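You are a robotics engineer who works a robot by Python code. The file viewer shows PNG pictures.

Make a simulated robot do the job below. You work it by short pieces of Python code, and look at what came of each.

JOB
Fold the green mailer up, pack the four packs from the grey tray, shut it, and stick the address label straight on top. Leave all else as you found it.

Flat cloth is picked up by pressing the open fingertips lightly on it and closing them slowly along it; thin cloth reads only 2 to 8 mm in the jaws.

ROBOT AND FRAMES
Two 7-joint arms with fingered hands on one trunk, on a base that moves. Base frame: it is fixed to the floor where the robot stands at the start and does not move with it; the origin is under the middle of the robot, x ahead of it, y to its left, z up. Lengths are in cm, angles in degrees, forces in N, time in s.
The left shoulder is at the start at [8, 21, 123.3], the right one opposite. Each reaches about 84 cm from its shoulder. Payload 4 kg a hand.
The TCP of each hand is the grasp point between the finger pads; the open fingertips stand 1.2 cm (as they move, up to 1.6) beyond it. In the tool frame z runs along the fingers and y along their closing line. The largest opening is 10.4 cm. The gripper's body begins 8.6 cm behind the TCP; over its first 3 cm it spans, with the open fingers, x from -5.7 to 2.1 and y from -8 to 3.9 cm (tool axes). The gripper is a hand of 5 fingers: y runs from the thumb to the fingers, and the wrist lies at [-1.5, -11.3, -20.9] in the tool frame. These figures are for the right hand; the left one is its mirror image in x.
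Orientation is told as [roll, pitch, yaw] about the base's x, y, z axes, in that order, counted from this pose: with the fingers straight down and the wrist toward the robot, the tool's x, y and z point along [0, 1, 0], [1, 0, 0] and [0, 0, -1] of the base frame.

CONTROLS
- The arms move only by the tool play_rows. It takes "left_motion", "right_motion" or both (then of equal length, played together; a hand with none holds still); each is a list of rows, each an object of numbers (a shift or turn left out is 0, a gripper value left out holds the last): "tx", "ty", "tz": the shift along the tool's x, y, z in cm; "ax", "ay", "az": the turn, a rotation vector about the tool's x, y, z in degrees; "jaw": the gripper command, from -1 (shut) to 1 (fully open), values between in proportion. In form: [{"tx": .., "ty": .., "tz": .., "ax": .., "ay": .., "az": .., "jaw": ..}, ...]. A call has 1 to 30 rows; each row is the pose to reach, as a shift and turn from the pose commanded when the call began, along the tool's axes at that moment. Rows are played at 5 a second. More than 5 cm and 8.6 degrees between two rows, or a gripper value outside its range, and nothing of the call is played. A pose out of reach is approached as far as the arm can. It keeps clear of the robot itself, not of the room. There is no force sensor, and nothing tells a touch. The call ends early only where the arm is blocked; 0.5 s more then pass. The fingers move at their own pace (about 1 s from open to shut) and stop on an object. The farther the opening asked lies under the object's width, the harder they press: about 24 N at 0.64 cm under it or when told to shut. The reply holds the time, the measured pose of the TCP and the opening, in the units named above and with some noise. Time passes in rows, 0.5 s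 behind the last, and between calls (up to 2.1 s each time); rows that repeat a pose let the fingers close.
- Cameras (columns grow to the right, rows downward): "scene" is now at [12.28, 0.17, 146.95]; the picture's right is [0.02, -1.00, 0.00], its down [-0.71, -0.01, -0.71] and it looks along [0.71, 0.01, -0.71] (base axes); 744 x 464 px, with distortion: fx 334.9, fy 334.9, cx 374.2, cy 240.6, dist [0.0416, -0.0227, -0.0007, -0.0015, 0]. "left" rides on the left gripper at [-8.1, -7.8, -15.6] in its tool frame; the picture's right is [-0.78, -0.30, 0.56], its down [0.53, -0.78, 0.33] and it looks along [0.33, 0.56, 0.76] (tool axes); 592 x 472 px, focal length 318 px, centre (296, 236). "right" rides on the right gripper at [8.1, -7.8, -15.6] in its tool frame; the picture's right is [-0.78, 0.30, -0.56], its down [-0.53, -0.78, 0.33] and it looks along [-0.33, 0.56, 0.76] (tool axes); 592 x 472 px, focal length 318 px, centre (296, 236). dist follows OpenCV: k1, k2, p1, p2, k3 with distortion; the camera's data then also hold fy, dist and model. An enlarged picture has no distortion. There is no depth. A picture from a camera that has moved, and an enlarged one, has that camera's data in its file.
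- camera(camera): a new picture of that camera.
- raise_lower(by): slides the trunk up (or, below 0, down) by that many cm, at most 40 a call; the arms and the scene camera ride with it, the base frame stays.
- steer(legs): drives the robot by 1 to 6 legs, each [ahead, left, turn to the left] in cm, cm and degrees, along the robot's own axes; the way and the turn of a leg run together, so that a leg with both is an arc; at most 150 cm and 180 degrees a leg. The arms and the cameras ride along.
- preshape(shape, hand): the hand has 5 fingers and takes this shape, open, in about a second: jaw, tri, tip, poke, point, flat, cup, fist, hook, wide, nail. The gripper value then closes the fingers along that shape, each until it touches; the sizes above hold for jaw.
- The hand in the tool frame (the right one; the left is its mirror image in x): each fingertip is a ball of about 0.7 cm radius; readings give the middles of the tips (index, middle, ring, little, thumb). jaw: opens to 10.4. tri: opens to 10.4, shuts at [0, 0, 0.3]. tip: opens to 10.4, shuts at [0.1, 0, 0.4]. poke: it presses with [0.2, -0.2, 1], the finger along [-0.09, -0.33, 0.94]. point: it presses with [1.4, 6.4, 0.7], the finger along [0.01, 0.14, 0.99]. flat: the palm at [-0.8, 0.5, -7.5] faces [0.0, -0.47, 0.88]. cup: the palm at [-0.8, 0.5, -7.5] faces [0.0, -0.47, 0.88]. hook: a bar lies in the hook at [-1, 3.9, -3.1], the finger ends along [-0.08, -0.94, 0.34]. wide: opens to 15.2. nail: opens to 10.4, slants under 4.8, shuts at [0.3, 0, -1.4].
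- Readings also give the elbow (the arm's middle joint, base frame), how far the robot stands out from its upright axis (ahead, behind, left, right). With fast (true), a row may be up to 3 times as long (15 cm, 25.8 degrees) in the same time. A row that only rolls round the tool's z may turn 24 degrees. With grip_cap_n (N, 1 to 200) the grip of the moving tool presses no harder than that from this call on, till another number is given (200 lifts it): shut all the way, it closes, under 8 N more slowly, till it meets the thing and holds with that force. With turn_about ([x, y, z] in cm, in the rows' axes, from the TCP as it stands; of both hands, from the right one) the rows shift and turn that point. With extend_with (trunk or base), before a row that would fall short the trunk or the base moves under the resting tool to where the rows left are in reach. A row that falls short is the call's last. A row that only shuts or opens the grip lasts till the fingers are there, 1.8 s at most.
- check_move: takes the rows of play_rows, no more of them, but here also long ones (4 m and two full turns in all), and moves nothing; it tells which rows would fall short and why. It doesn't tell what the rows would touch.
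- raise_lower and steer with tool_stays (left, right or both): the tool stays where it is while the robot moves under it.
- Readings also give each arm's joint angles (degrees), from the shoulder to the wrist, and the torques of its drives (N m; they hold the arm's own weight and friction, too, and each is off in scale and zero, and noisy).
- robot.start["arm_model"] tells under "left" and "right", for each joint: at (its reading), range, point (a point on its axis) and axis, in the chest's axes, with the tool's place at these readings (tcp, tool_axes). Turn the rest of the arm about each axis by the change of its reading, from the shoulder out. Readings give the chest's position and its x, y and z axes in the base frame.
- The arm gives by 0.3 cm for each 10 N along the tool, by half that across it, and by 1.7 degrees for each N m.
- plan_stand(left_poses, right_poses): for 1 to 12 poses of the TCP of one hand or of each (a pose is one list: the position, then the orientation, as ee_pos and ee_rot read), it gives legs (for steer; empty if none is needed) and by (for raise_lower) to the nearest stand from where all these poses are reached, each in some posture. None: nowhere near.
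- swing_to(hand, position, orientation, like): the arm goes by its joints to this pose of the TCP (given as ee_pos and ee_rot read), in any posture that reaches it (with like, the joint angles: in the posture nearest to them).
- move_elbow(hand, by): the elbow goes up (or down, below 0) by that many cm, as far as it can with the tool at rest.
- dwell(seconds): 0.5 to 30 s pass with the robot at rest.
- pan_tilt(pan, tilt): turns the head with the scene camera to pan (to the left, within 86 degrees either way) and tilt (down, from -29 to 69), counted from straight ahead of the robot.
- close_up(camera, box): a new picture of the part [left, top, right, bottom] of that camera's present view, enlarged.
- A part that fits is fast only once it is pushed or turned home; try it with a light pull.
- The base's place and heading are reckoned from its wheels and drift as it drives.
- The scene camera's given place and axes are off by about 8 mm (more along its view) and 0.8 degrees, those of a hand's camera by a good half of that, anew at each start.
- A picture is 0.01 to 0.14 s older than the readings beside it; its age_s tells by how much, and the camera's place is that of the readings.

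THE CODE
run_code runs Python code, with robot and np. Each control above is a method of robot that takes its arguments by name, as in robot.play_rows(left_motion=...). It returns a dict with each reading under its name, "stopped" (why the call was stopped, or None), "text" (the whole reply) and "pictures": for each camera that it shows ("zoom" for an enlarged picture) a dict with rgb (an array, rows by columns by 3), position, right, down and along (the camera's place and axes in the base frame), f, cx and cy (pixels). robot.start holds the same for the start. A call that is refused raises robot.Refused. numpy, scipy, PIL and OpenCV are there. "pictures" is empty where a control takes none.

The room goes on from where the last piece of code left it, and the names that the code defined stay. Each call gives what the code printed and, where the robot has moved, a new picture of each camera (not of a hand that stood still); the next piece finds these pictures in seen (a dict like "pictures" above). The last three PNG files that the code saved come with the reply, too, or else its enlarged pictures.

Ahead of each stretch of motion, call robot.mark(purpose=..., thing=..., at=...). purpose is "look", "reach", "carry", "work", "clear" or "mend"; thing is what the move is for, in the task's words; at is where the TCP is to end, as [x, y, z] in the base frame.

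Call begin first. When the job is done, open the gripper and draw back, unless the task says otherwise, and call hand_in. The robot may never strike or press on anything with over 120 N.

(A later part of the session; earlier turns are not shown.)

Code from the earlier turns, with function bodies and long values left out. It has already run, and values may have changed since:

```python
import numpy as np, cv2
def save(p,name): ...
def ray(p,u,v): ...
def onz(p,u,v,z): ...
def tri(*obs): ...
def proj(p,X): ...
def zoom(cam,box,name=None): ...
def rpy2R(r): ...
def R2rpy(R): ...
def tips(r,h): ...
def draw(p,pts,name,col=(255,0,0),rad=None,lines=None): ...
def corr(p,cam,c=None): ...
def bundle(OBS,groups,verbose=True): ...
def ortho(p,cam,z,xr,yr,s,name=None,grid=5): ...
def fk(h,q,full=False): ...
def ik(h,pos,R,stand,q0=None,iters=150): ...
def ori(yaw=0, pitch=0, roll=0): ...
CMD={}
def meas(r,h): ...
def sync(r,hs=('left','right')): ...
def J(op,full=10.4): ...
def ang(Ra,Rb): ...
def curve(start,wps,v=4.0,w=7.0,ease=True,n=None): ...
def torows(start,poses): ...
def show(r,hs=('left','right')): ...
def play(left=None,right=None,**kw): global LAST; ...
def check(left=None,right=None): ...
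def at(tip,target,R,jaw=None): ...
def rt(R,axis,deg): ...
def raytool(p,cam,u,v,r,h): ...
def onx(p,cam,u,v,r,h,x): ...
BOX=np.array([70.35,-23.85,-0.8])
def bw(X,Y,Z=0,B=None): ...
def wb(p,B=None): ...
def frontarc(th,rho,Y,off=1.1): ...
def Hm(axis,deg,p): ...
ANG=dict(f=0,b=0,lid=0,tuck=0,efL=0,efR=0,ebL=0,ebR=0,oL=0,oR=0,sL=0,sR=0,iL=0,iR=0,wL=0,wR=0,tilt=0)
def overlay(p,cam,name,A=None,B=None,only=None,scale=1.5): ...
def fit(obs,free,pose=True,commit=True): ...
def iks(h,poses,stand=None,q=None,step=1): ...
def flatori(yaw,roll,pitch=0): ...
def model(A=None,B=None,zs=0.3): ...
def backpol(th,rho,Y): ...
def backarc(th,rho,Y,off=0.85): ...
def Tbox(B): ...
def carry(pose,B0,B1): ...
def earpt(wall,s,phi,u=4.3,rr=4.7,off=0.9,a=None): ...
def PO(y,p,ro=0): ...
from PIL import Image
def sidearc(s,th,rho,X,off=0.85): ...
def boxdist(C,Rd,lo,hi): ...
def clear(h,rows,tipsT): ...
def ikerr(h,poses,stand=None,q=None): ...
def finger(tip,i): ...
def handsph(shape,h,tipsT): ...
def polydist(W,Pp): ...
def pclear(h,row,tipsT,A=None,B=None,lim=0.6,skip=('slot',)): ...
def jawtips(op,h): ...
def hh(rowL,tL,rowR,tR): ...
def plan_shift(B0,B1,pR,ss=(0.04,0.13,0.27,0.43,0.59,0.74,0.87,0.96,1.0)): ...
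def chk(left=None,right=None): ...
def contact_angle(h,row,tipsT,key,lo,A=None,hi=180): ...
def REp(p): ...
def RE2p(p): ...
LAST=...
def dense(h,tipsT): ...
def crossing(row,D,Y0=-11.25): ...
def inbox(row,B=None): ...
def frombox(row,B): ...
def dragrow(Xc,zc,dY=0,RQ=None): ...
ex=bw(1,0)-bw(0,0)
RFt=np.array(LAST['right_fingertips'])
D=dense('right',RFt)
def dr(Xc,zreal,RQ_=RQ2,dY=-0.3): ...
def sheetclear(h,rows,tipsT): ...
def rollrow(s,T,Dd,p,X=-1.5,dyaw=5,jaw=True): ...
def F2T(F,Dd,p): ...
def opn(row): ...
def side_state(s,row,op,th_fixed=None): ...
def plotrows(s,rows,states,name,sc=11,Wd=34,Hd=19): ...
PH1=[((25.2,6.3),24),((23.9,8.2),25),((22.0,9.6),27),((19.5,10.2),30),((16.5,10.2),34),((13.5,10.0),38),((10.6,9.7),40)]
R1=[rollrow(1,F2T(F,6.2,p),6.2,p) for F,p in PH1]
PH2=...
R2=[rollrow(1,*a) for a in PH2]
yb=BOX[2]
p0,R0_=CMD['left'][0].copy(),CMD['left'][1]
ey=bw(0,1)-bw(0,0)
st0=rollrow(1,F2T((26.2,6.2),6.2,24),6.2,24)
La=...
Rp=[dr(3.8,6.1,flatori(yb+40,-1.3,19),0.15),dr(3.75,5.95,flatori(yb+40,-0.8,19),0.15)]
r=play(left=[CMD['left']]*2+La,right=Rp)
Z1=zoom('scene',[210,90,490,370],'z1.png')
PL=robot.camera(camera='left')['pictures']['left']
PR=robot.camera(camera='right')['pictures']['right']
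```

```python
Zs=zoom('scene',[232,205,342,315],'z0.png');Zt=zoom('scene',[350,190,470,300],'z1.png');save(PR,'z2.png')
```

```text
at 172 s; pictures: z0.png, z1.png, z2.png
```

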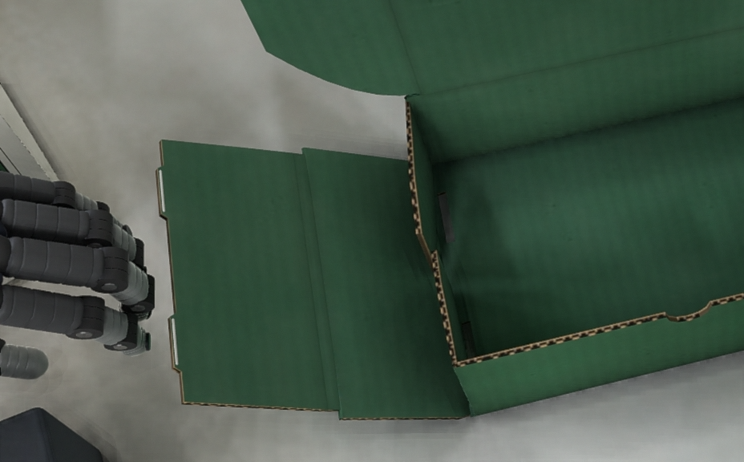

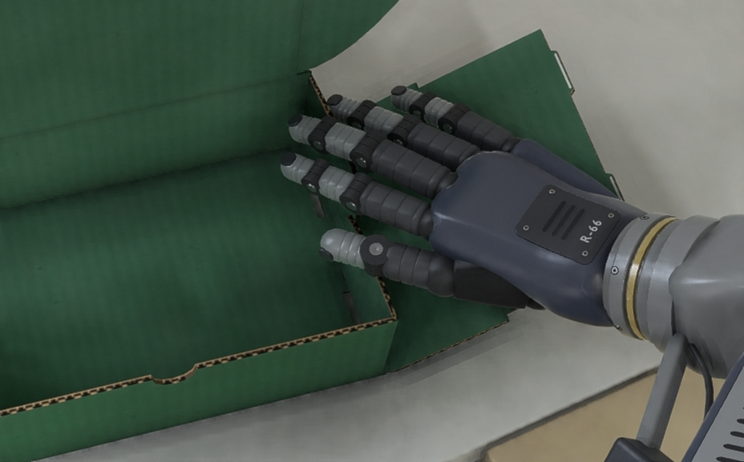

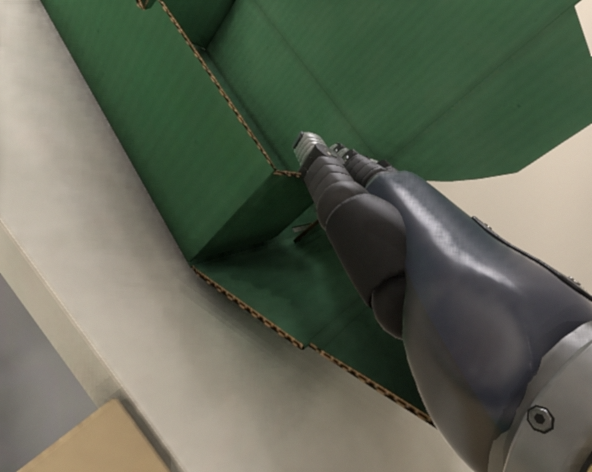

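```python
fit([(Zs,'scene',163,139,'iL',10),(Zs,'scene',184,402,'iL',1),(Zs,'scene',340,417,'oL',1),(Zs,'scene',303,148,'oL',2),(Zs,'scene',456,363,'f',1),(Zs,'scene',410,97,'b',1),(Zs,'scene',469,414,'oL',0),
(Zt,'scene',394,318,'f',5),(Zt,'scene',310,71,'b',2),(Zt,'scene',541,29,'iR',10),(Zt,'scene',385,372,'oR',0),(PR,'right',275,170,'f',5),(PR,'right',303,347,'oR',1),(PR,'right',517,173,'wR',3),(Zs,'scene',266,51,'wL',3)],['f','b','oL','oR'])
overlay(Zs,'scene','z0.png')
```

```text
BOX [ 73.66 -25.18 -13.55] {'f': np.float64(89.5), 'b': np.float64(87.7), 'oL': np.float64(35.5), 'oR': np.float64(29.7)} res cm [0.07 0.07 0.06 0.08 0.11 0.18 0.19 0.13 0.08 0.05 0.05 0.12 0.11 0.16 0.17]
at 172 s; pictures: z0.png
```

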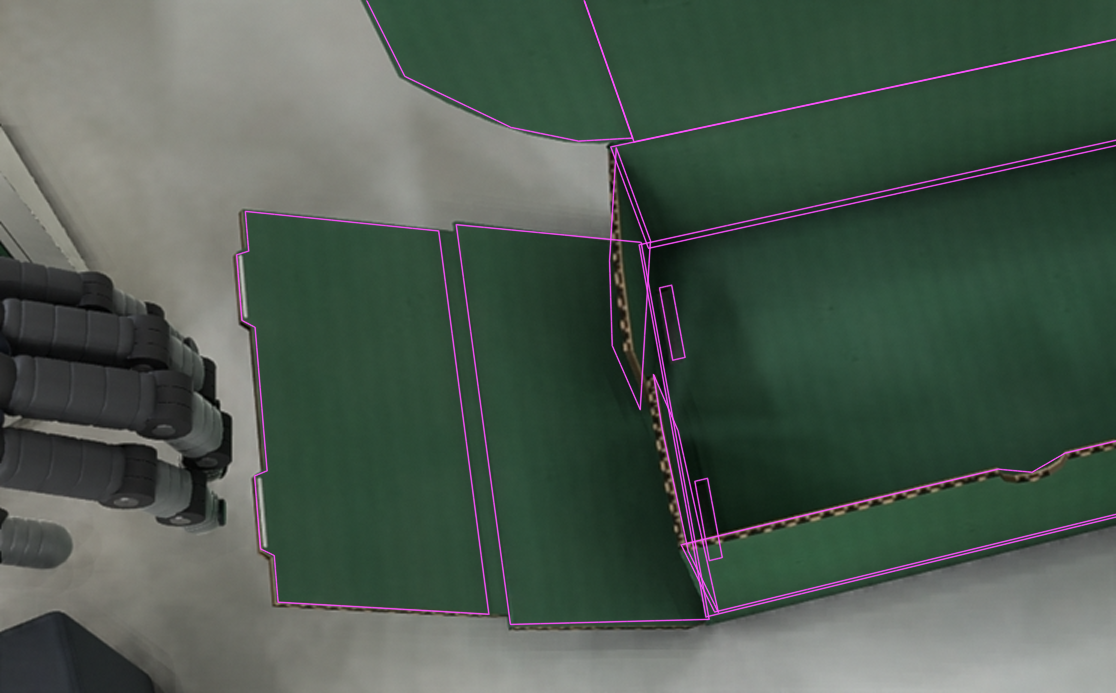

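```python
ANG.update(ebL=85,efL=87)
R1=[rollrow(1,F2T(F,6.2,p),6.2,p,jaw=False) for F,p in PH1]
R2a=[rollrow(1,*a,jaw=False) for a in PH2[:3]]
L=curve(CMD['left'],R1+R2a,v=1.7,w=5)
print(len(L),chk(left=L))
robot.mark(purpose='work',thing='green mailer left side wall',at=list(L[-1][0]))
r=play(left=L);print([wb(t) for t in tips(r,'left')],r['right_fingertips'])
ANG.update(oL=88,sL=46,iL=46)
Z1=zoom('scene',[210,90,490,370],'z1.png')
PL=robot.camera(camera='left')['pictures']['left'];overlay(PL,'left','z2.png',only=['oL','iL','f','b','efL'])
```

```text
17 every row is in reach
t 176.2 stopped None chest z 130.36
  left [ 74.37 -15.18  87.84] [0.0, -29.1, -108.5] err [ 0.04 -0.13  0.36] 0.1deg w 4.81 elbow [53.32, 11.4, 100.85] q [18.8, 15.5, -23.5, 71.4, 72.0, -91.2, -95.3]
[array([-2.53,  7.08,  9.04]), array([-0.77,  6.72,  9.12]), array([0.77, 6.98, 9.28]), array([ 2.34,  7.24, 10.47]), array([-1.48, 12.53,  6.04])] [[1.26, 9.7, -2.41], [-1.11, 10.71, -1.98], [-3.3, 9.71, -2.32], [-5.51, 7.53, -3.65], [4.12, 5.56, -4.73]]
at 176 s; pictures: scene, left, z1.png, z2.png
```

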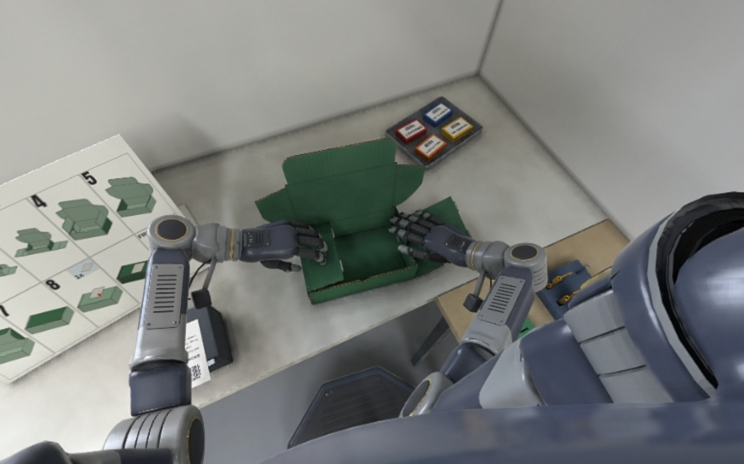

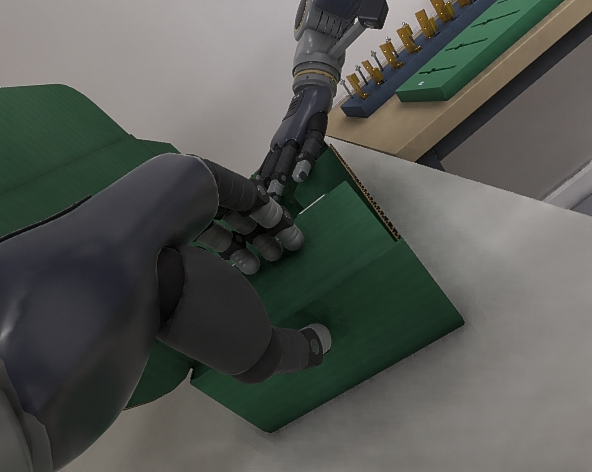

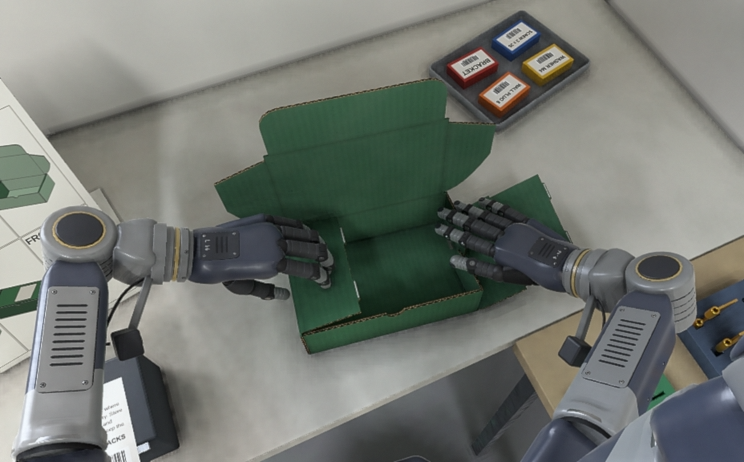

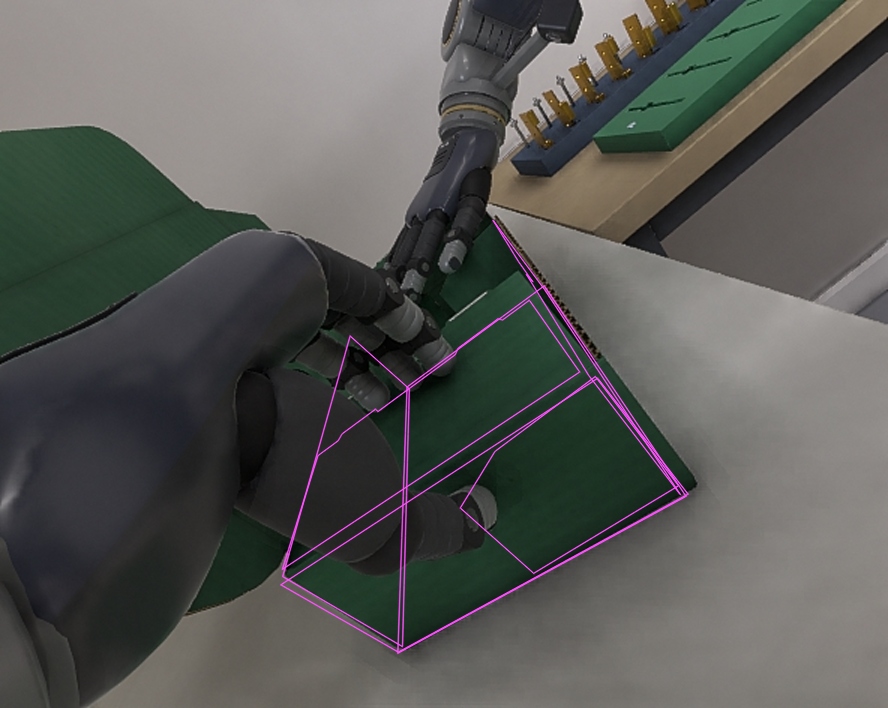

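```python
Zs=zoom('scene',[270,205,430,315],'z0.png');PR=robot.camera(camera='right')['pictures']['right'];save(PR,'z3.png');Zl=zoom('left',[280,120,480,340],'z1.png')
```

```text
at 176 s; pictures: z0.png, z3.png, z1.png
```

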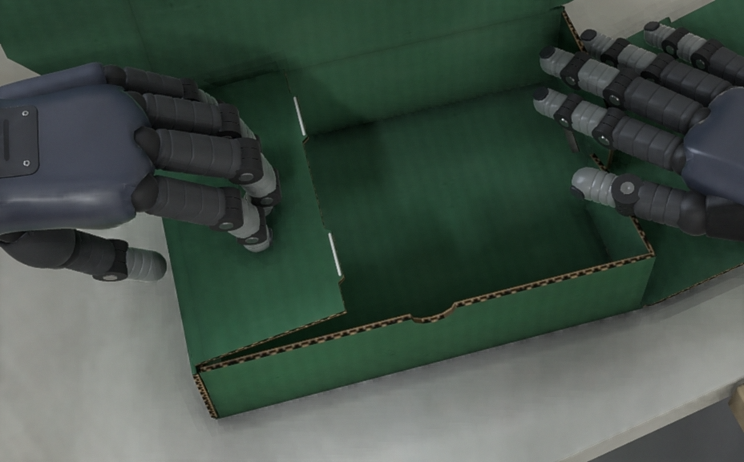

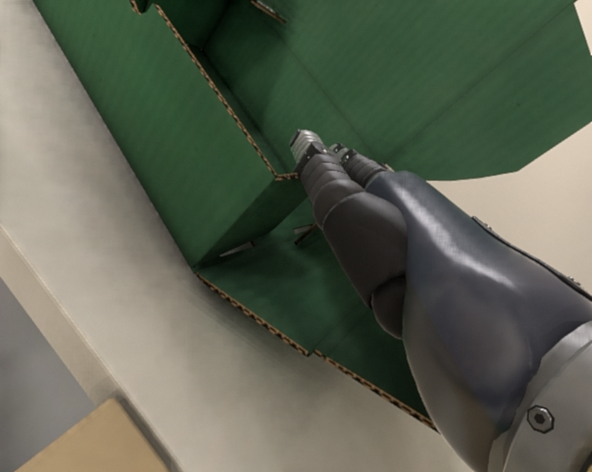

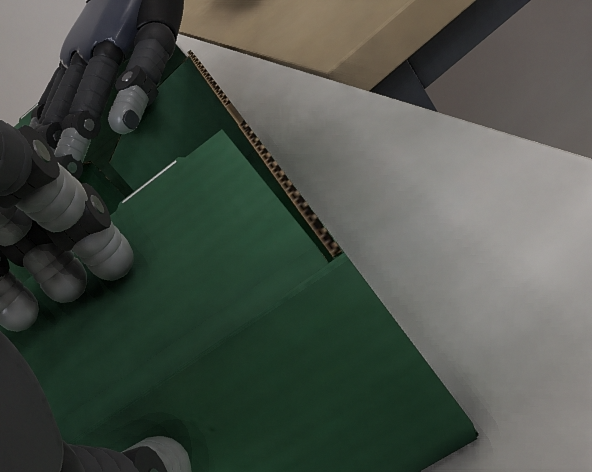

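```python
fit([(Zs,'scene',346,312,'iL',1),(Zs,'scene',288,70,'iL',10),(Zs,'scene',200,369,'f',1),(Zs,'scene',217,417,'oL',0),(Zs,'scene',653,254,'f',5),(Zs,'scene',642,305,'oR',0),(Zs,'scene',564,8,'b',2),
(PL,'left',464,322,'oL',0),(PL,'left',270,432,'oL',3),(PL,'left',401,239,'oL',1),(PL,'left',347,181,'iL',1),(PR,'right',278,176,'f',5),(PR,'right',309,356,'oR',1),(PR,'right',517,173,'wR',3),(Z1,'scene',215,183,'wL',4),(Z1,'scene',494,124,'wR',4)],['f','b','oL','oR','iL','rollx'])
print([wb(t) for t in tips(LAST,'left')])
overlay(Zs,'scene','z0.png',only=['oL','iL','f','b','slot']);overlay(PL,'left','z2.png',only=['oL','iL','f','b'])
```

```text
BOX [ 73.36 -25.4  -12.76] {'f': np.float64(89.6), 'b': np.float64(87.1), 'oL': np.float64(92.9), 'oR': np.float64(28.8), 'iL': np.float64(32.7), 'rollx': np.float64(-0.1)} res cm [0.03 0.1  0.07 0.11 0.05 0.15 0.01 0.2  0.22 0.16 0.14 0.09 0.13 0.16 0.12 0.1 ]
[array([-2.19,  7.4 ,  9.04]), array([-0.44,  7.02,  9.12]), array([1.12, 7.25, 9.28]), array([ 2.69,  7.49, 10.47]), array([-1.06, 12.83,  6.04])]
at 176 s; pictures: z0.png, z2.png
```

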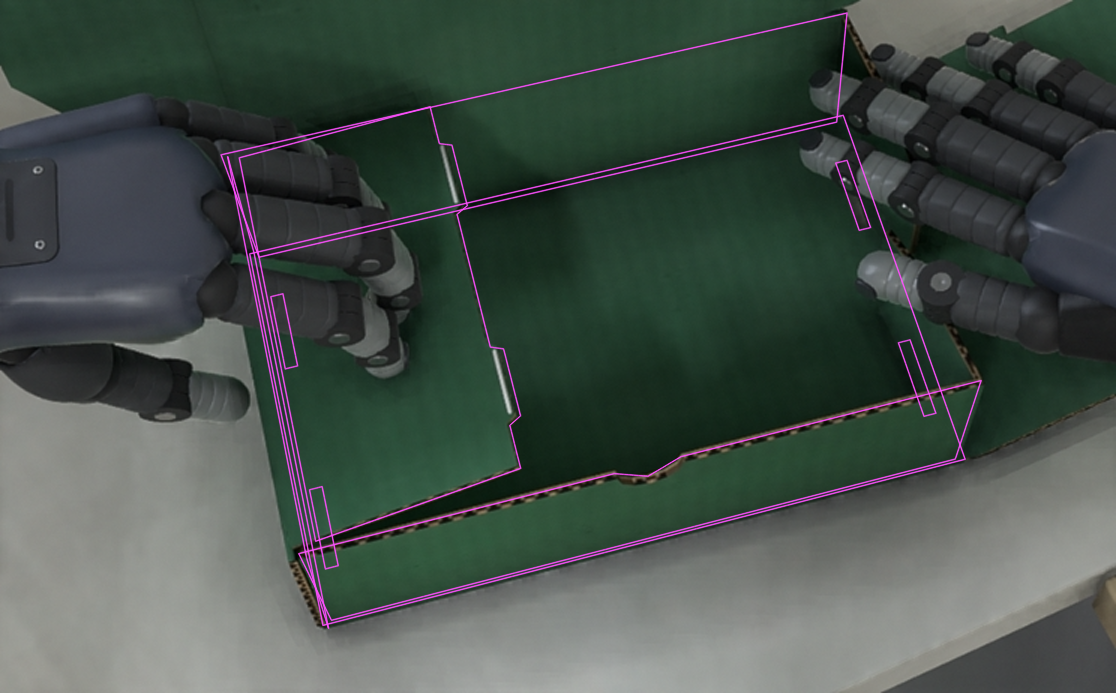

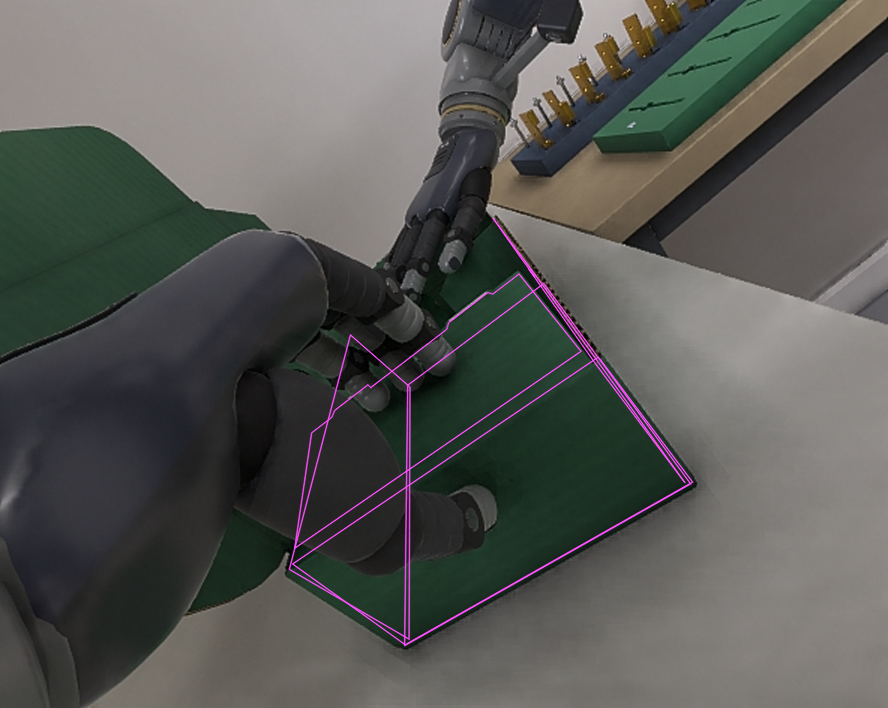

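```python
PH3=[((12.7,5.6),6.2,24),((12.65,5.5),5.7,18),((12.6,5.4),5.7,12),((12.6,5.3),5.2,6),((12.6,5.15),4.7,1),((12.6,5.0),4.2,-4),((12.6,4.8),3.7,-7),((12.55,4.65),3.2,-9),((12.5,4.55),2.7,-10)]
L=[rollrow(1,*a,X=-1.2) for a in PH3]
L[0]=(L[0][0],L[0][1],None);L[2]=(L[2][0],L[2][1],None)
e=rollrow(1,(12.45,4.5),2.45,-10,X=-1.2);L.append((e[0],e[1],-1))
print(chk(left=L),[round(np.linalg.norm(a[0]-b[0]),2) for a,b in zip([CMD['left']]+L,L)])
robot.mark(purpose='work',thing='green mailer left side wall',at=list(L[-1][0]))
r=play(left=L);print(r['text']);print([wb(t) for t in tips(r,'left')])
ANG.update(oL=90,sL=90,iL=90)
Zs=zoom('scene',[270,205,430,315],'z0.png')
PR=robot.camera(camera='right')['pictures']['right'];save(PR,'z3.png')
```

```text
every row is in reach [np.float64(0.5), np.float64(0.47), np.float64(0.42), np.float64(0.45), np.float64(0.44), np.float64(0.41), np.float64(0.37), np.float64(0.26), np.float64(0.21), np.float64(0.08)]
t 179.1 stopped None chest z 130.36
  left [ 74.59 -14.54  84.78] [0.0, 9.9, -107.7] err [ 0.05 -0.31  0.2 ] 0.1deg w 2.91 elbow [55.69, 11.04, 101.47] q [10.9, 19.3, -37.8, 82.4, 37.1, -87.6, -67.7]
clock: 179.1
left_ee_pos: [74.59, -14.54, 84.78]
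left_ee_rot: [0.0, 9.9, -107.7]
left_gripper_width: 2.91
left_shape: jaw
left_fingertips: [[-0.58, 1.94, 0.29], [1.09, 2.13, 0.29], [2.7, 1.54, 0.04], [4.28, 1.97, -1.25], [-0.09, -1.63, 0.21]]
left_joint angles: [10.9, 19.3, -37.8, 82.4, 37.1, -87.6, -67.7]
left_joint torques: [1.14, 6.14, 2.03, 4.21, 0.1, 0.15, -0.14]
left_elbow: [55.69, 11.04, 101.47]
right_ee_pos: [67.02, -39.03, 80.83]
right_ee_rot: [-0.8, -19.6, 25.6]
right_gripper_width: 0.0
right_shape: flat
right_fingertips: [[1.26, 9.7, -2.41], [-1.04, 10.61, -1.89], [-3.2, 10.08, -2.79], [-5.51, 7.53, -3.65], [3.38, 5.82, -4.72]]
right_joint angles: [88.2, -16.5, -34.4, 89.9, 48.0, -81.9, -102.1]
right_joint torques: [-1.15, -0.2, -0.59, 3.19, -0.05, -0.18, -0.13]
right_elbow: [39.15, -20.8, 102.27]
left joints allow a turn about the tool's z of: [140.0, -160.0]
trunk travel left (down, up): [-67.8, 16.2]
robot x, y, heading: [35.05, -8.6, -11.8]
stands out: [47.5, 27.0, 30.2, 40.0]
chest position: [34.96, -9.06, 130.36]
chest axes: [[0.9789, -0.2045, -0.0009], [0.2045, 0.9789, 0.0003], [0.0008, -0.0005, 1.0]]
head pan, tilt: [-17.1, 62.0]
[array([-1.94,  9.06,  4.16]), array([-0.29,  8.73,  4.13]), array([1.36, 9.13, 4.48]), array([2.88, 8.35, 5.67]), array([-1.15, 12.51,  4.85])]
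at 180 s; pictures: scene, left, z0.png, z3.png
```

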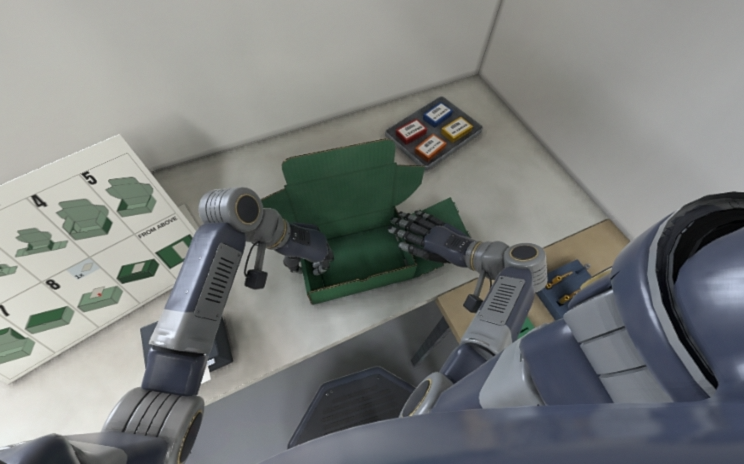

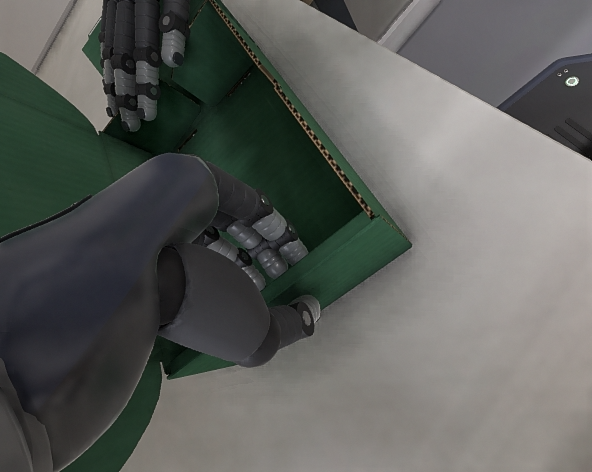

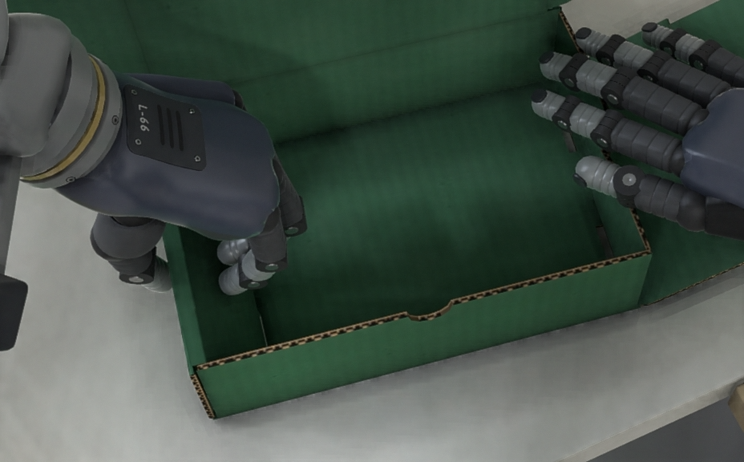

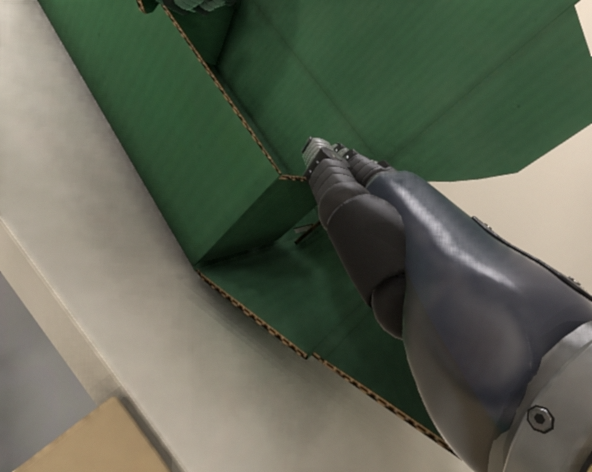

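```python
r=robot.close_up(camera='scene',box=[296,250,346,305]);Zt=r['pictures']['zoom'];save(Zt,'z0.png');print(r.get('left_gripper_width'),r.get('left_fingertips'),r.get('clock'))
Zl=zoom('left',[240,170,430,330],'z1.png')
ANG.update(sL=81,iL=81);overlay(Zt,'scene','z2.png',only=['oL','iL','f','slot'],scale=1.2)
```

```text
None None None
at 180 s; pictures: z0.png, z1.png, z2.png
```

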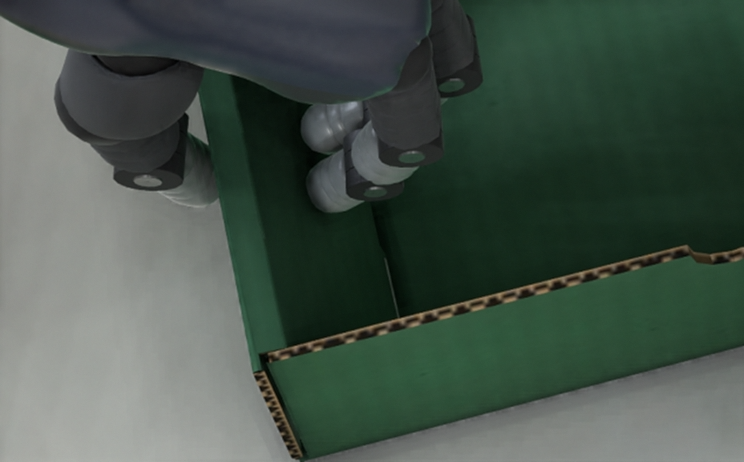

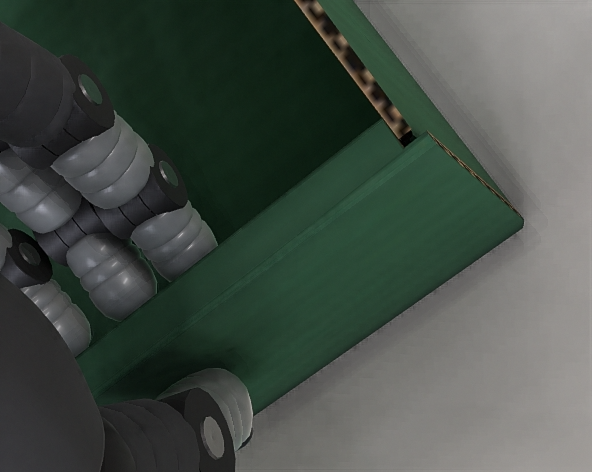

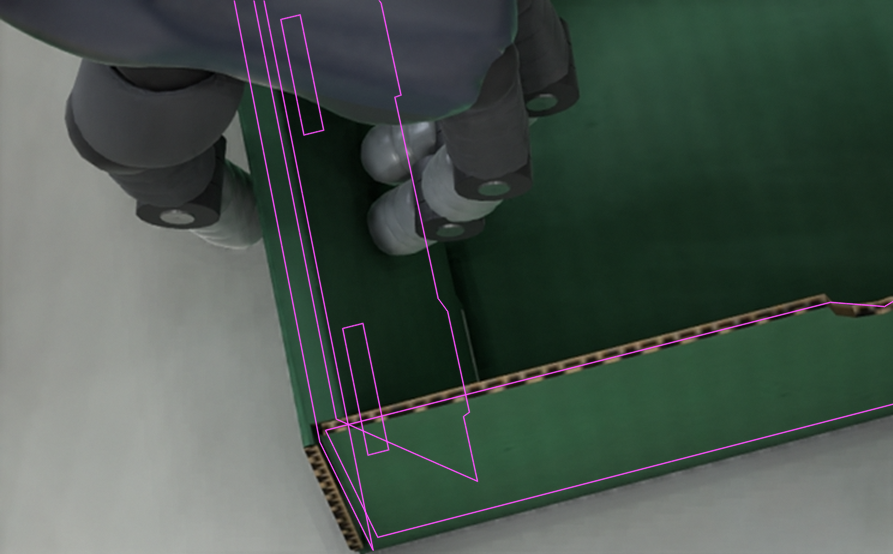

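```python
yb=BOX[2];pc=wb(CMD['left'][0]);print(pc)
L=[(bw(pc[0],y_,z_),ori(yb-95,p_),-1) for y_,z_,p_ in ((11.25,4.35,-6),(11.25,4.4,-1),(11.25,4.4,4),(11.25,4.35,8),(11.25,4.3,10))]
robot.mark(purpose='work',thing='green mailer left side wall',at=list(L[-1][0]))
r=play(left=L);print(r['left_fingertips'],[wb(t) for t in tips(r,'left')]);print([l for l in r['text'].split('\n') if 'lick' in l or 'hear' in l or 'sound' in l], [k for k in r if k not in LAST.keys()])
Zt=zoom('scene',[296,250,346,305],'z0.png');Zs=zoom('scene',[270,205,430,315],'z1.png')
```

```text
[-1.31 11.16  4.58]
t 181.1 stopped None chest z 130.26
  left [ 74.68 -14.03  84.64] [-0.1, -9.6, -107.9] err [0.12 0.11 0.34] 0.4deg w 1.84 elbow [53.65, 11.66, 100.57] q [18.0, 15.6, -30.8, 77.6, 54.3, -86.5, -85.0]
[[-0.55, 1.73, 0.42], [1.11, 1.63, 0.28], [2.66, 1.43, -0.06], [4.29, 1.56, -1.24], [-0.1, -1.04, 0.07]] [array([-1.93,  9.67,  4.52]), array([-0.27,  9.64,  4.63]), array([1.3 , 9.75, 4.93]), array([2.93, 9.67, 6.12]), array([-1.23, 12.4 ,  4.4 ])]
[] []
at 183 s; pictures: scene, left, z0.png, z1.png
```

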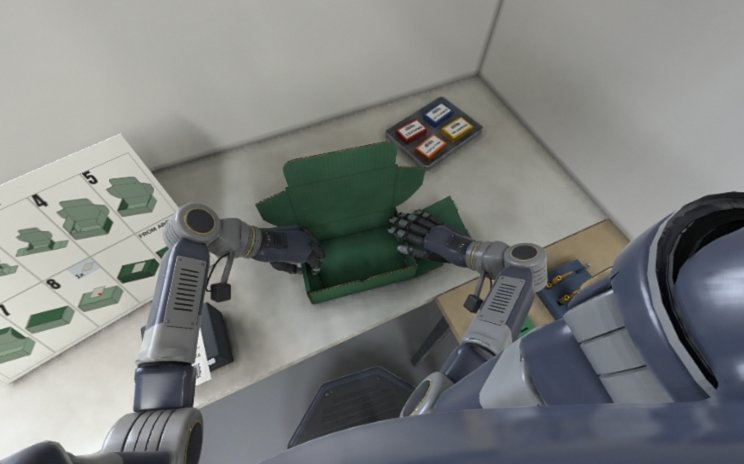

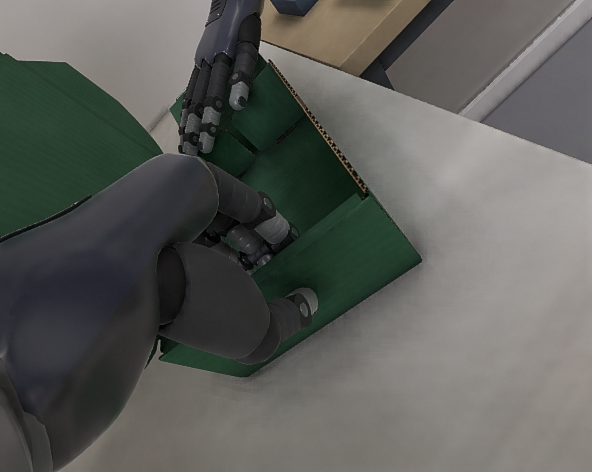

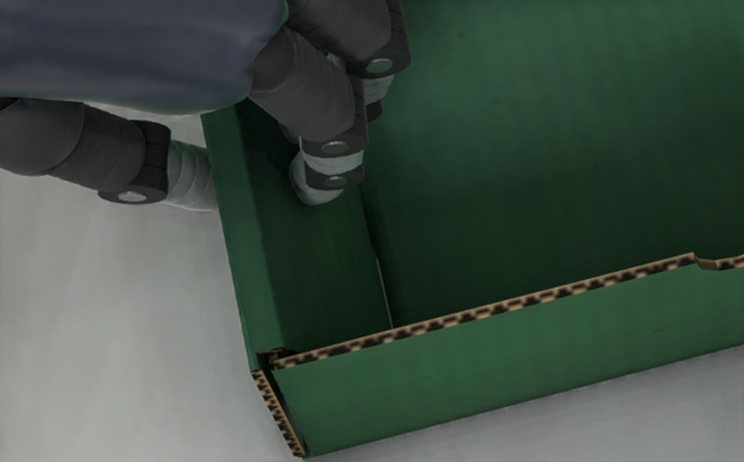

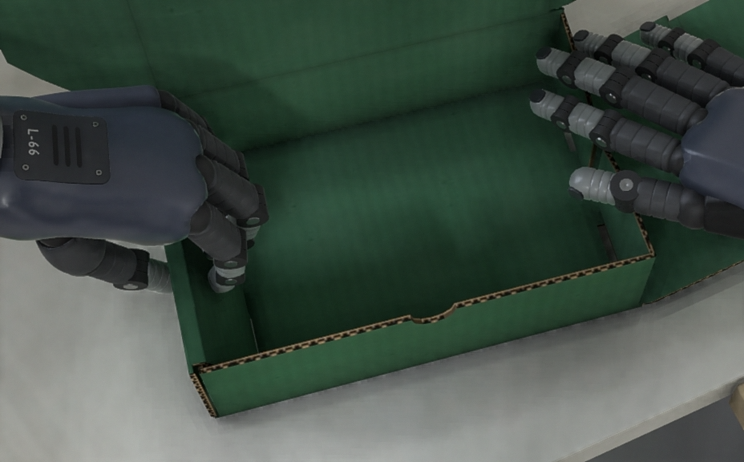

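```python
q=corr(Zt,'scene')
for nm,uv,z in (('tab',(377,258),80.45),('tab',(391,326),80.45),('edge',(366,215),80.8),('spine in',(282,347),87.5),('spine out',(252,368),87.3),('outer bottom',(304,455),80.0),('f top',(275,362),87.2),('spine in back',(240,115),87.5),('spine out back',(203,117),87.3)):
    print(nm,wb(onz(q,uv[0],uv[1],z)))
Zl=zoom('left',[240,150,440,330],'z1.png');ANG.update(sL=86,iL=86);overlay(Zt,'scene','z2.png',only=['oL','iL','f','slot'],scale=1.2)
Zr=zoom('right',[130,0,330,150],'z3.png')
```

```text
tab [-2.7   8.72  0.45]
tab [-4.65  8.74  0.45]
edge [-1.58  8.75  0.8 ]
spine in [-7.17 10.98  7.5 ]
spine out [-7.42 11.77  7.3 ]
outer bottom [-7.31 11.6   0.  ]
f top [-7.38 11.23  7.2 ]
spine in back [-1.08 10.9   7.5 ]
spine out back [-0.8  11.79  7.3 ]
at 183 s; pictures: z1.png, z2.png, z3.png
```

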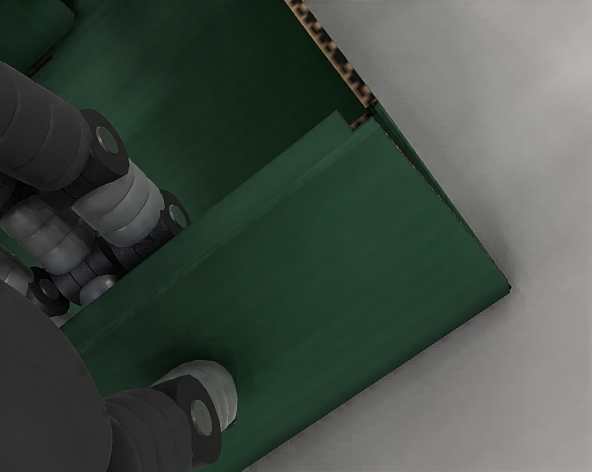

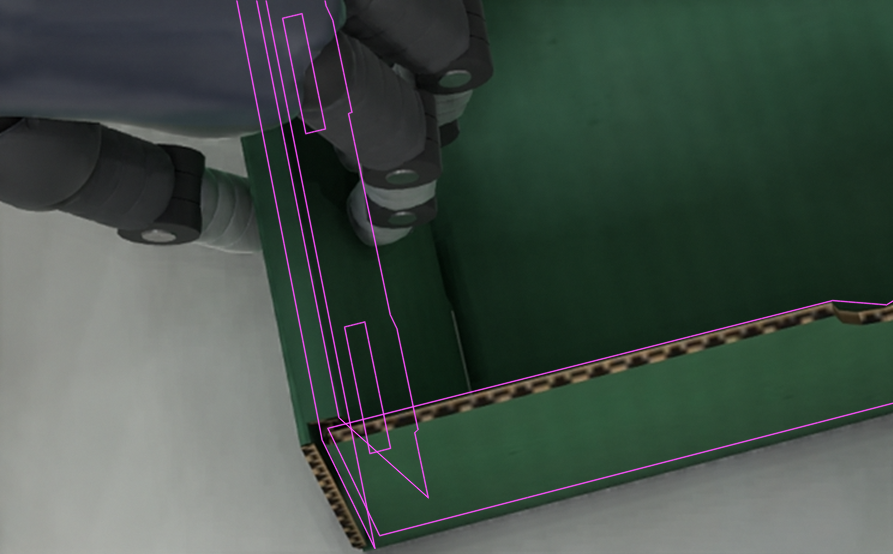

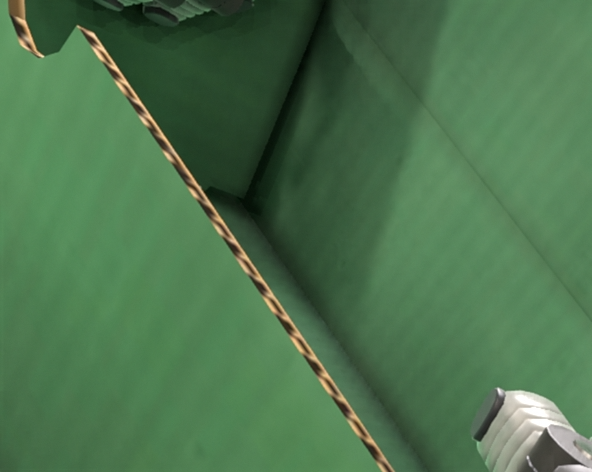

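```python
Za=zoom('scene',[302,280,322,300],'z0.png');Zb=zoom('left',[340,170,390,215],'z1.png')
Zc=zoom('scene',[308,262,334,290],'z2.png')
```

```text
at 183 s; pictures: z0.png, z1.png, z2.png
```

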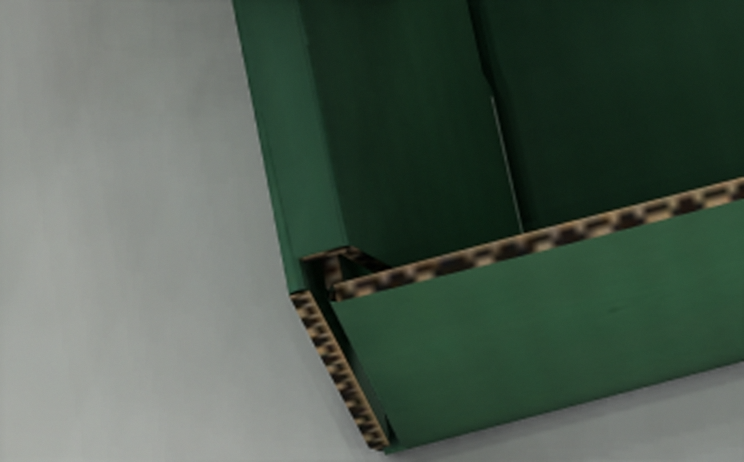

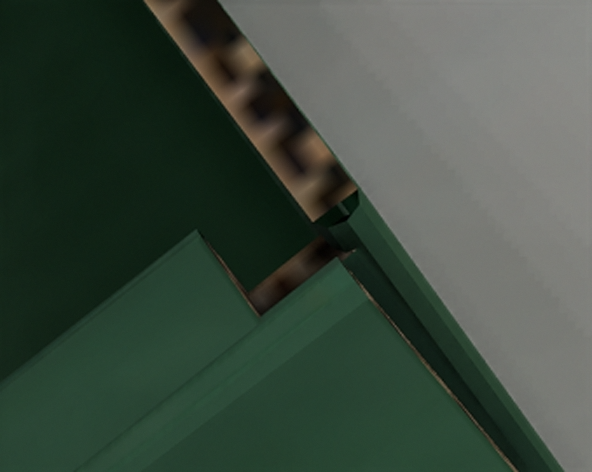

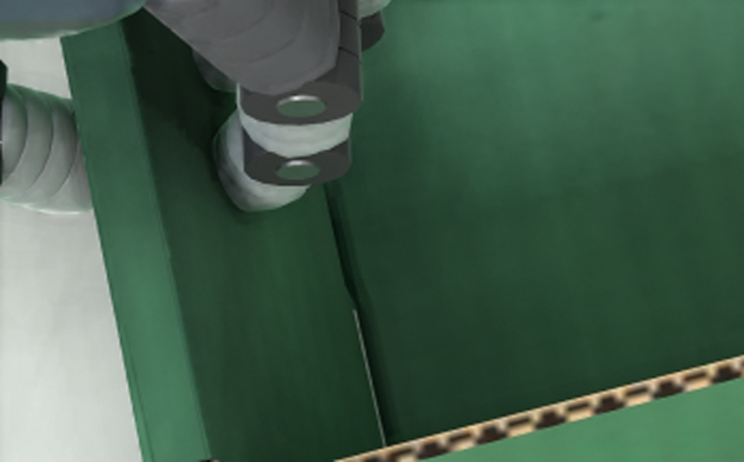

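```python
qa,qb=corr(Za,'scene'),corr(Zb,'left')
for nm,a,b in (('spine inner',(346,246),(198,230)),('spine outer',(300,258),(260,316)),('outer top',(291,293),(356,280)),('f top in',(336,284),(314,222)),('f top out',(333,301),(358,190))):
    X_,e=tri((qa,*a),(qb,*b));print(nm,wb(X_),e)
print(wb(onz(qa,381,451,80.0)), wb(onz(qa,494,100,80.3)),wb(onz(qa,523,230,80.3)))
PLn=robot.camera(camera='left')['pictures']['left'];print(wb(onz(corr(PLn,'left'),422,262,80.05)),wb(onz(corr(PLn,'left'),244,377,80.05)))
```

```text
spine inner [-7.05 10.99  7.36] [0.03, 0.03]
spine outer [-7.05 11.6   7.31] [0.02, 0.02]
outer top [-7.47 11.79  7.31] [0.03, 0.03]
f top in [-7.46 11.23  7.19] [0.02, 0.02]
f top out [-7.7  11.3   7.25] [0.02, 0.02]
[-7.36 11.69  0.  ] [-2.74  9.13  0.3 ] [-4.79  9.11  0.3 ]
[-7.31 11.73  0.05] [ 7.8  11.61  0.05]
at 183 s; pictures: none, as the robot has not moved
```

```python
X0=-1.25
L=[(bw(X0,y_,z_),ori(yb-95,p_),j_) for y_,z_,p_,j_ in ((10.8,4.3,8,J(2.4)),(10.55,3.9,4,None),(10.55,3.3,0,None),(10.6,2.7,-4,None),(10.65,2.35,-7,None),(10.85,2.3,-8,-1),(11.1,2.4,-8,-1),(11.25,2.5,-7,-1),(11.25,2.55,-6,-1))]
print(chk(left=L))
robot.mark(purpose='work',thing='green mailer left side wall',at=list(L[-1][0]))
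r=play(left=L);print(r['left_fingertips'],[wb(t) for t in tips(r,'left')]);print([l for l in r['text'].split('\n') if not any(l.startswith(k) for k in ('left','right','chest','head','robot x','stands','trunk','clock'))])
Zt=zoom('scene',[296,250,346,305],'z0.png');Zs=zoom('scene',[270,205,430,315],'z1.png')
```

```text
every row is in reach
t 185.5 stopped None chest z 130.34
  left [ 74.71 -14.17  82.82] [-0.3, 6.0, -107.6] err [ 0.09 -0.01  0.27] 0.4deg w 1.44 elbow [54.43, 11.37, 101.32] q [12.3, 17.6, -36.0, 78.7, 39.9, -84.1, -73.5]
[[-0.77, 1.26, 0.3], [1.09, 1.18, 0.22], [2.72, 1.08, -0.09], [4.23, 1.28, -1.17], [-0.15, -0.72, 0.04]] [array([-2.04, 10.1 ,  2.39]), array([-0.18, 10.02,  2.47]), array([1.46, 9.95, 2.78]), array([2.94, 9.51, 3.83]), array([-1.25, 11.99,  2.86])]
[]
at 186 s; pictures: scene, left, z0.png, z1.png
```

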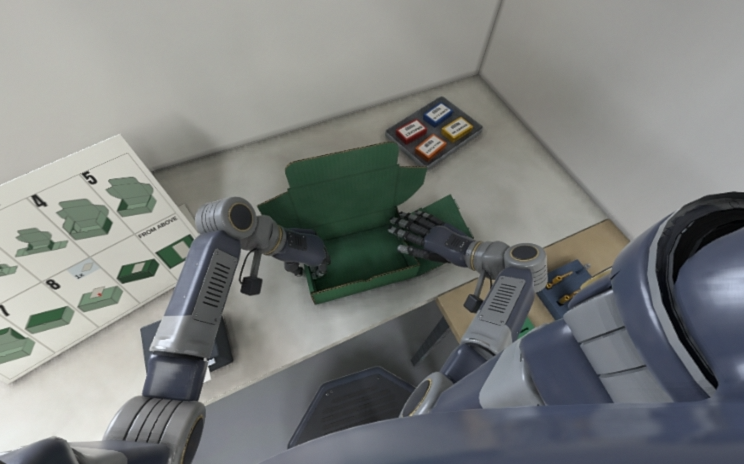

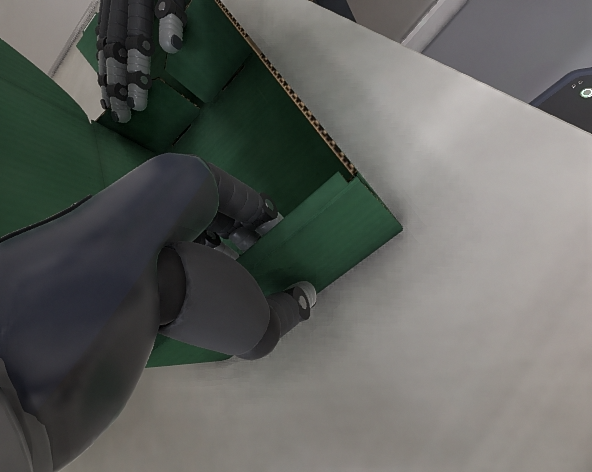

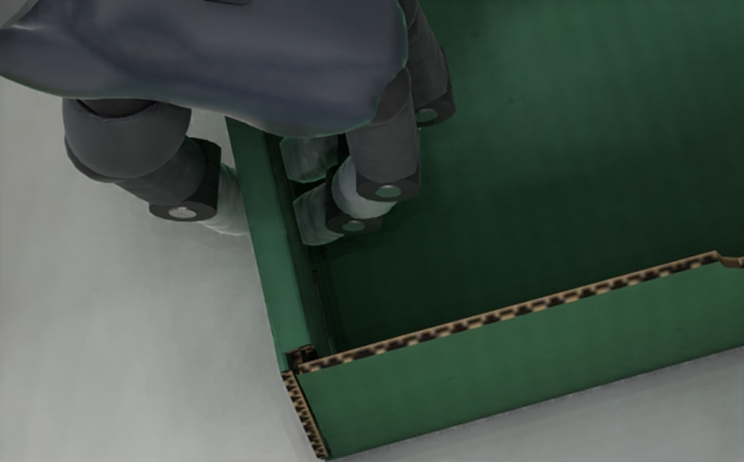

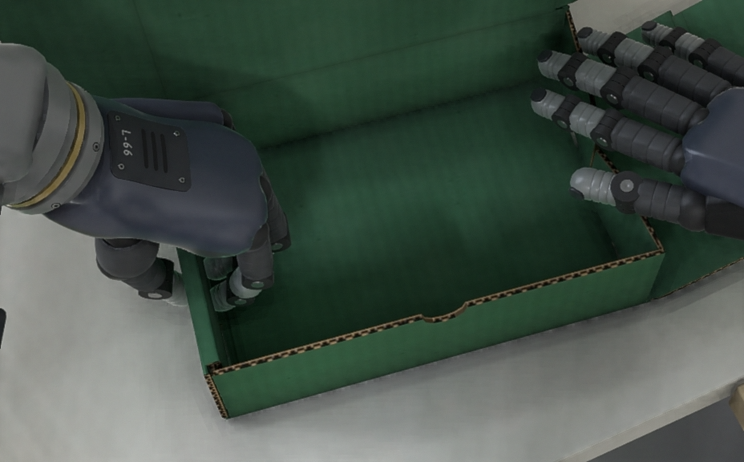

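```python
print(r['text']);print(r.keys())
Za=zoom('scene',[304,268,332,296],'z0.png');Zb=zoom('left',[325,155,385,205],'z1.png')
im=np.asarray(Za['rgb']).astype(float);Image.fromarray(np.clip((im/255)**0.5*330-20,0,255).astype(np.uint8)).save('z0.png')
Zr=zoom('right',[130,0,330,150],'z3.png')
```

```text
clock: 185.5
left_ee_pos: [74.71, -14.17, 82.82]
left_ee_rot: [-0.3, 6.0, -107.6]
left_gripper_width: 1.44
left_shape: jaw
left_fingertips: [[-0.77, 1.26, 0.3], [1.09, 1.18, 0.22], [2.72, 1.08, -0.09], [4.23, 1.28, -1.17], [-0.15, -0.72, 0.04]]
left_joint angles: [12.3, 17.6, -36.0, 78.7, 39.9, -84.1, -73.5]
left_joint torques: [-0.63, 7.04, 0.96, 5.91, 1.07, 0.49, -0.01]
left_elbow: [54.43, 11.37, 101.32]
right_ee_pos: [67.02, -38.99, 81.03]
right_ee_rot: [-1.0, -20.1, 25.9]
right_gripper_width: 0.0
right_shape: flat
right_fingertips: [[1.26, 9.7, -2.41], [-1.02, 10.63, -1.87], [-3.38, 9.81, -2.51], [-5.51, 7.53, -3.65], [4.05, 5.74, -4.69]]
right_joint angles: [88.2, -16.5, -34.4, 89.9, 48.4, -82.2, -102.5]
right_joint torques: [-0.84, -0.17, 0.2, 3.14, -0.7, 0.12, -0.08]
right_elbow: [39.15, -20.8, 102.27]
left joints allow a turn about the tool's z of: [130.0, -240.0]
trunk travel left (down, up): [-67.8, 16.2]
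robot x, y, heading: [35.05, -8.6, -11.8]
stands out: [47.5, 27.0, 30.1, 40.0]
chest position: [35.14, -8.92, 130.34]
chest axes: [[0.9789, -0.2045, -0.0009], [0.2045, 0.9789, -0.0004], [0.0009, 0.0002, 1.0]]
head pan, tilt: [-17.1, 62.0]
dict_keys(['stopped', 'text', 'clock', 'left_ee_pos', 'left_ee_rot', 'left_gripper_width', 'left_shape', 'left_fingertips', 'left_joint angles', 'left_joint torques', 'left_elbow', 'right_ee_pos', 'right_ee_rot', 'right_gripper_width', 'right_shape', 'right_fingertips', 'right_joint angles', 'right_joint torques', 'right_elbow', "left joints allow a turn about the tool's z of", 'trunk travel left (down, up)', 'robot x, y, heading', 'stands out', 'chest position', 'chest axes', 'head pan, tilt', 'pictures'])
at 186 s; pictures: z1.png, z0.png, z3.png
```

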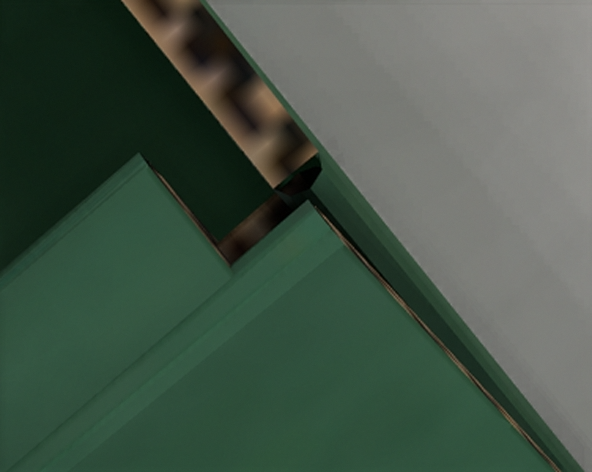

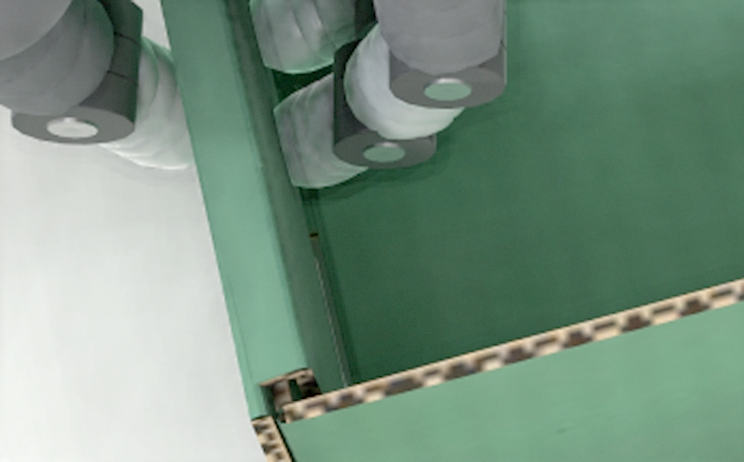

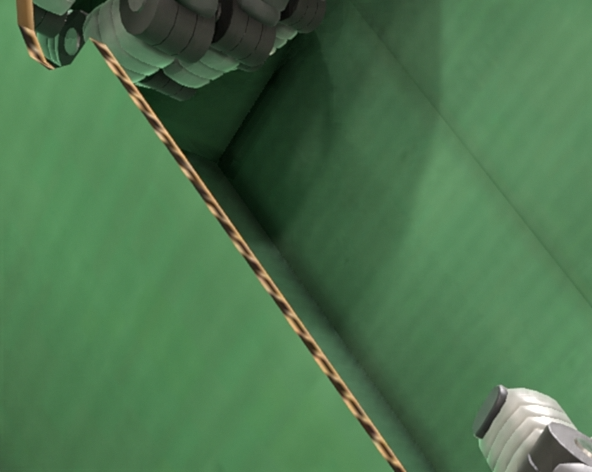

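```python
qa,qb=corr(Za,'scene'),corr(Zb,'left')
for nm,a,b in (('spine inner',(308,369),(140,152)),('spine outer',(260,384),(231,268)),('outer top',(251,420),(326,222)),('f top in',(285,405),(275,190)),('f top out',(283,422),(319,152))):
    X_,e=tri((qa,*a),(qb,*b));print(nm,wb(X_),e)
print('slot end',wb(onz(qa,314,236,80.3)),'tab',wb(onz(qa,316,255,80.3)),wb(onz(qa,346,385,80.3)))
```

```text
spine inner [-7.31 10.28  7.62] [0.0, 0.0]
spine outer [-7.3  10.93  7.47] [0.01, 0.01]
outer top [-7.75 11.11  7.55] [0.01, 0.01]
f top in [-7.62 10.68  7.35] [0.02, 0.02]
f top out [-7.87 10.74  7.45] [0.01, 0.01]
slot end [-2.56 10.37  0.3 ] tab [-2.86 10.39  0.3 ] [-4.9  10.35  0.3 ]
at 186 s; pictures: none, as the robot has not moved
```

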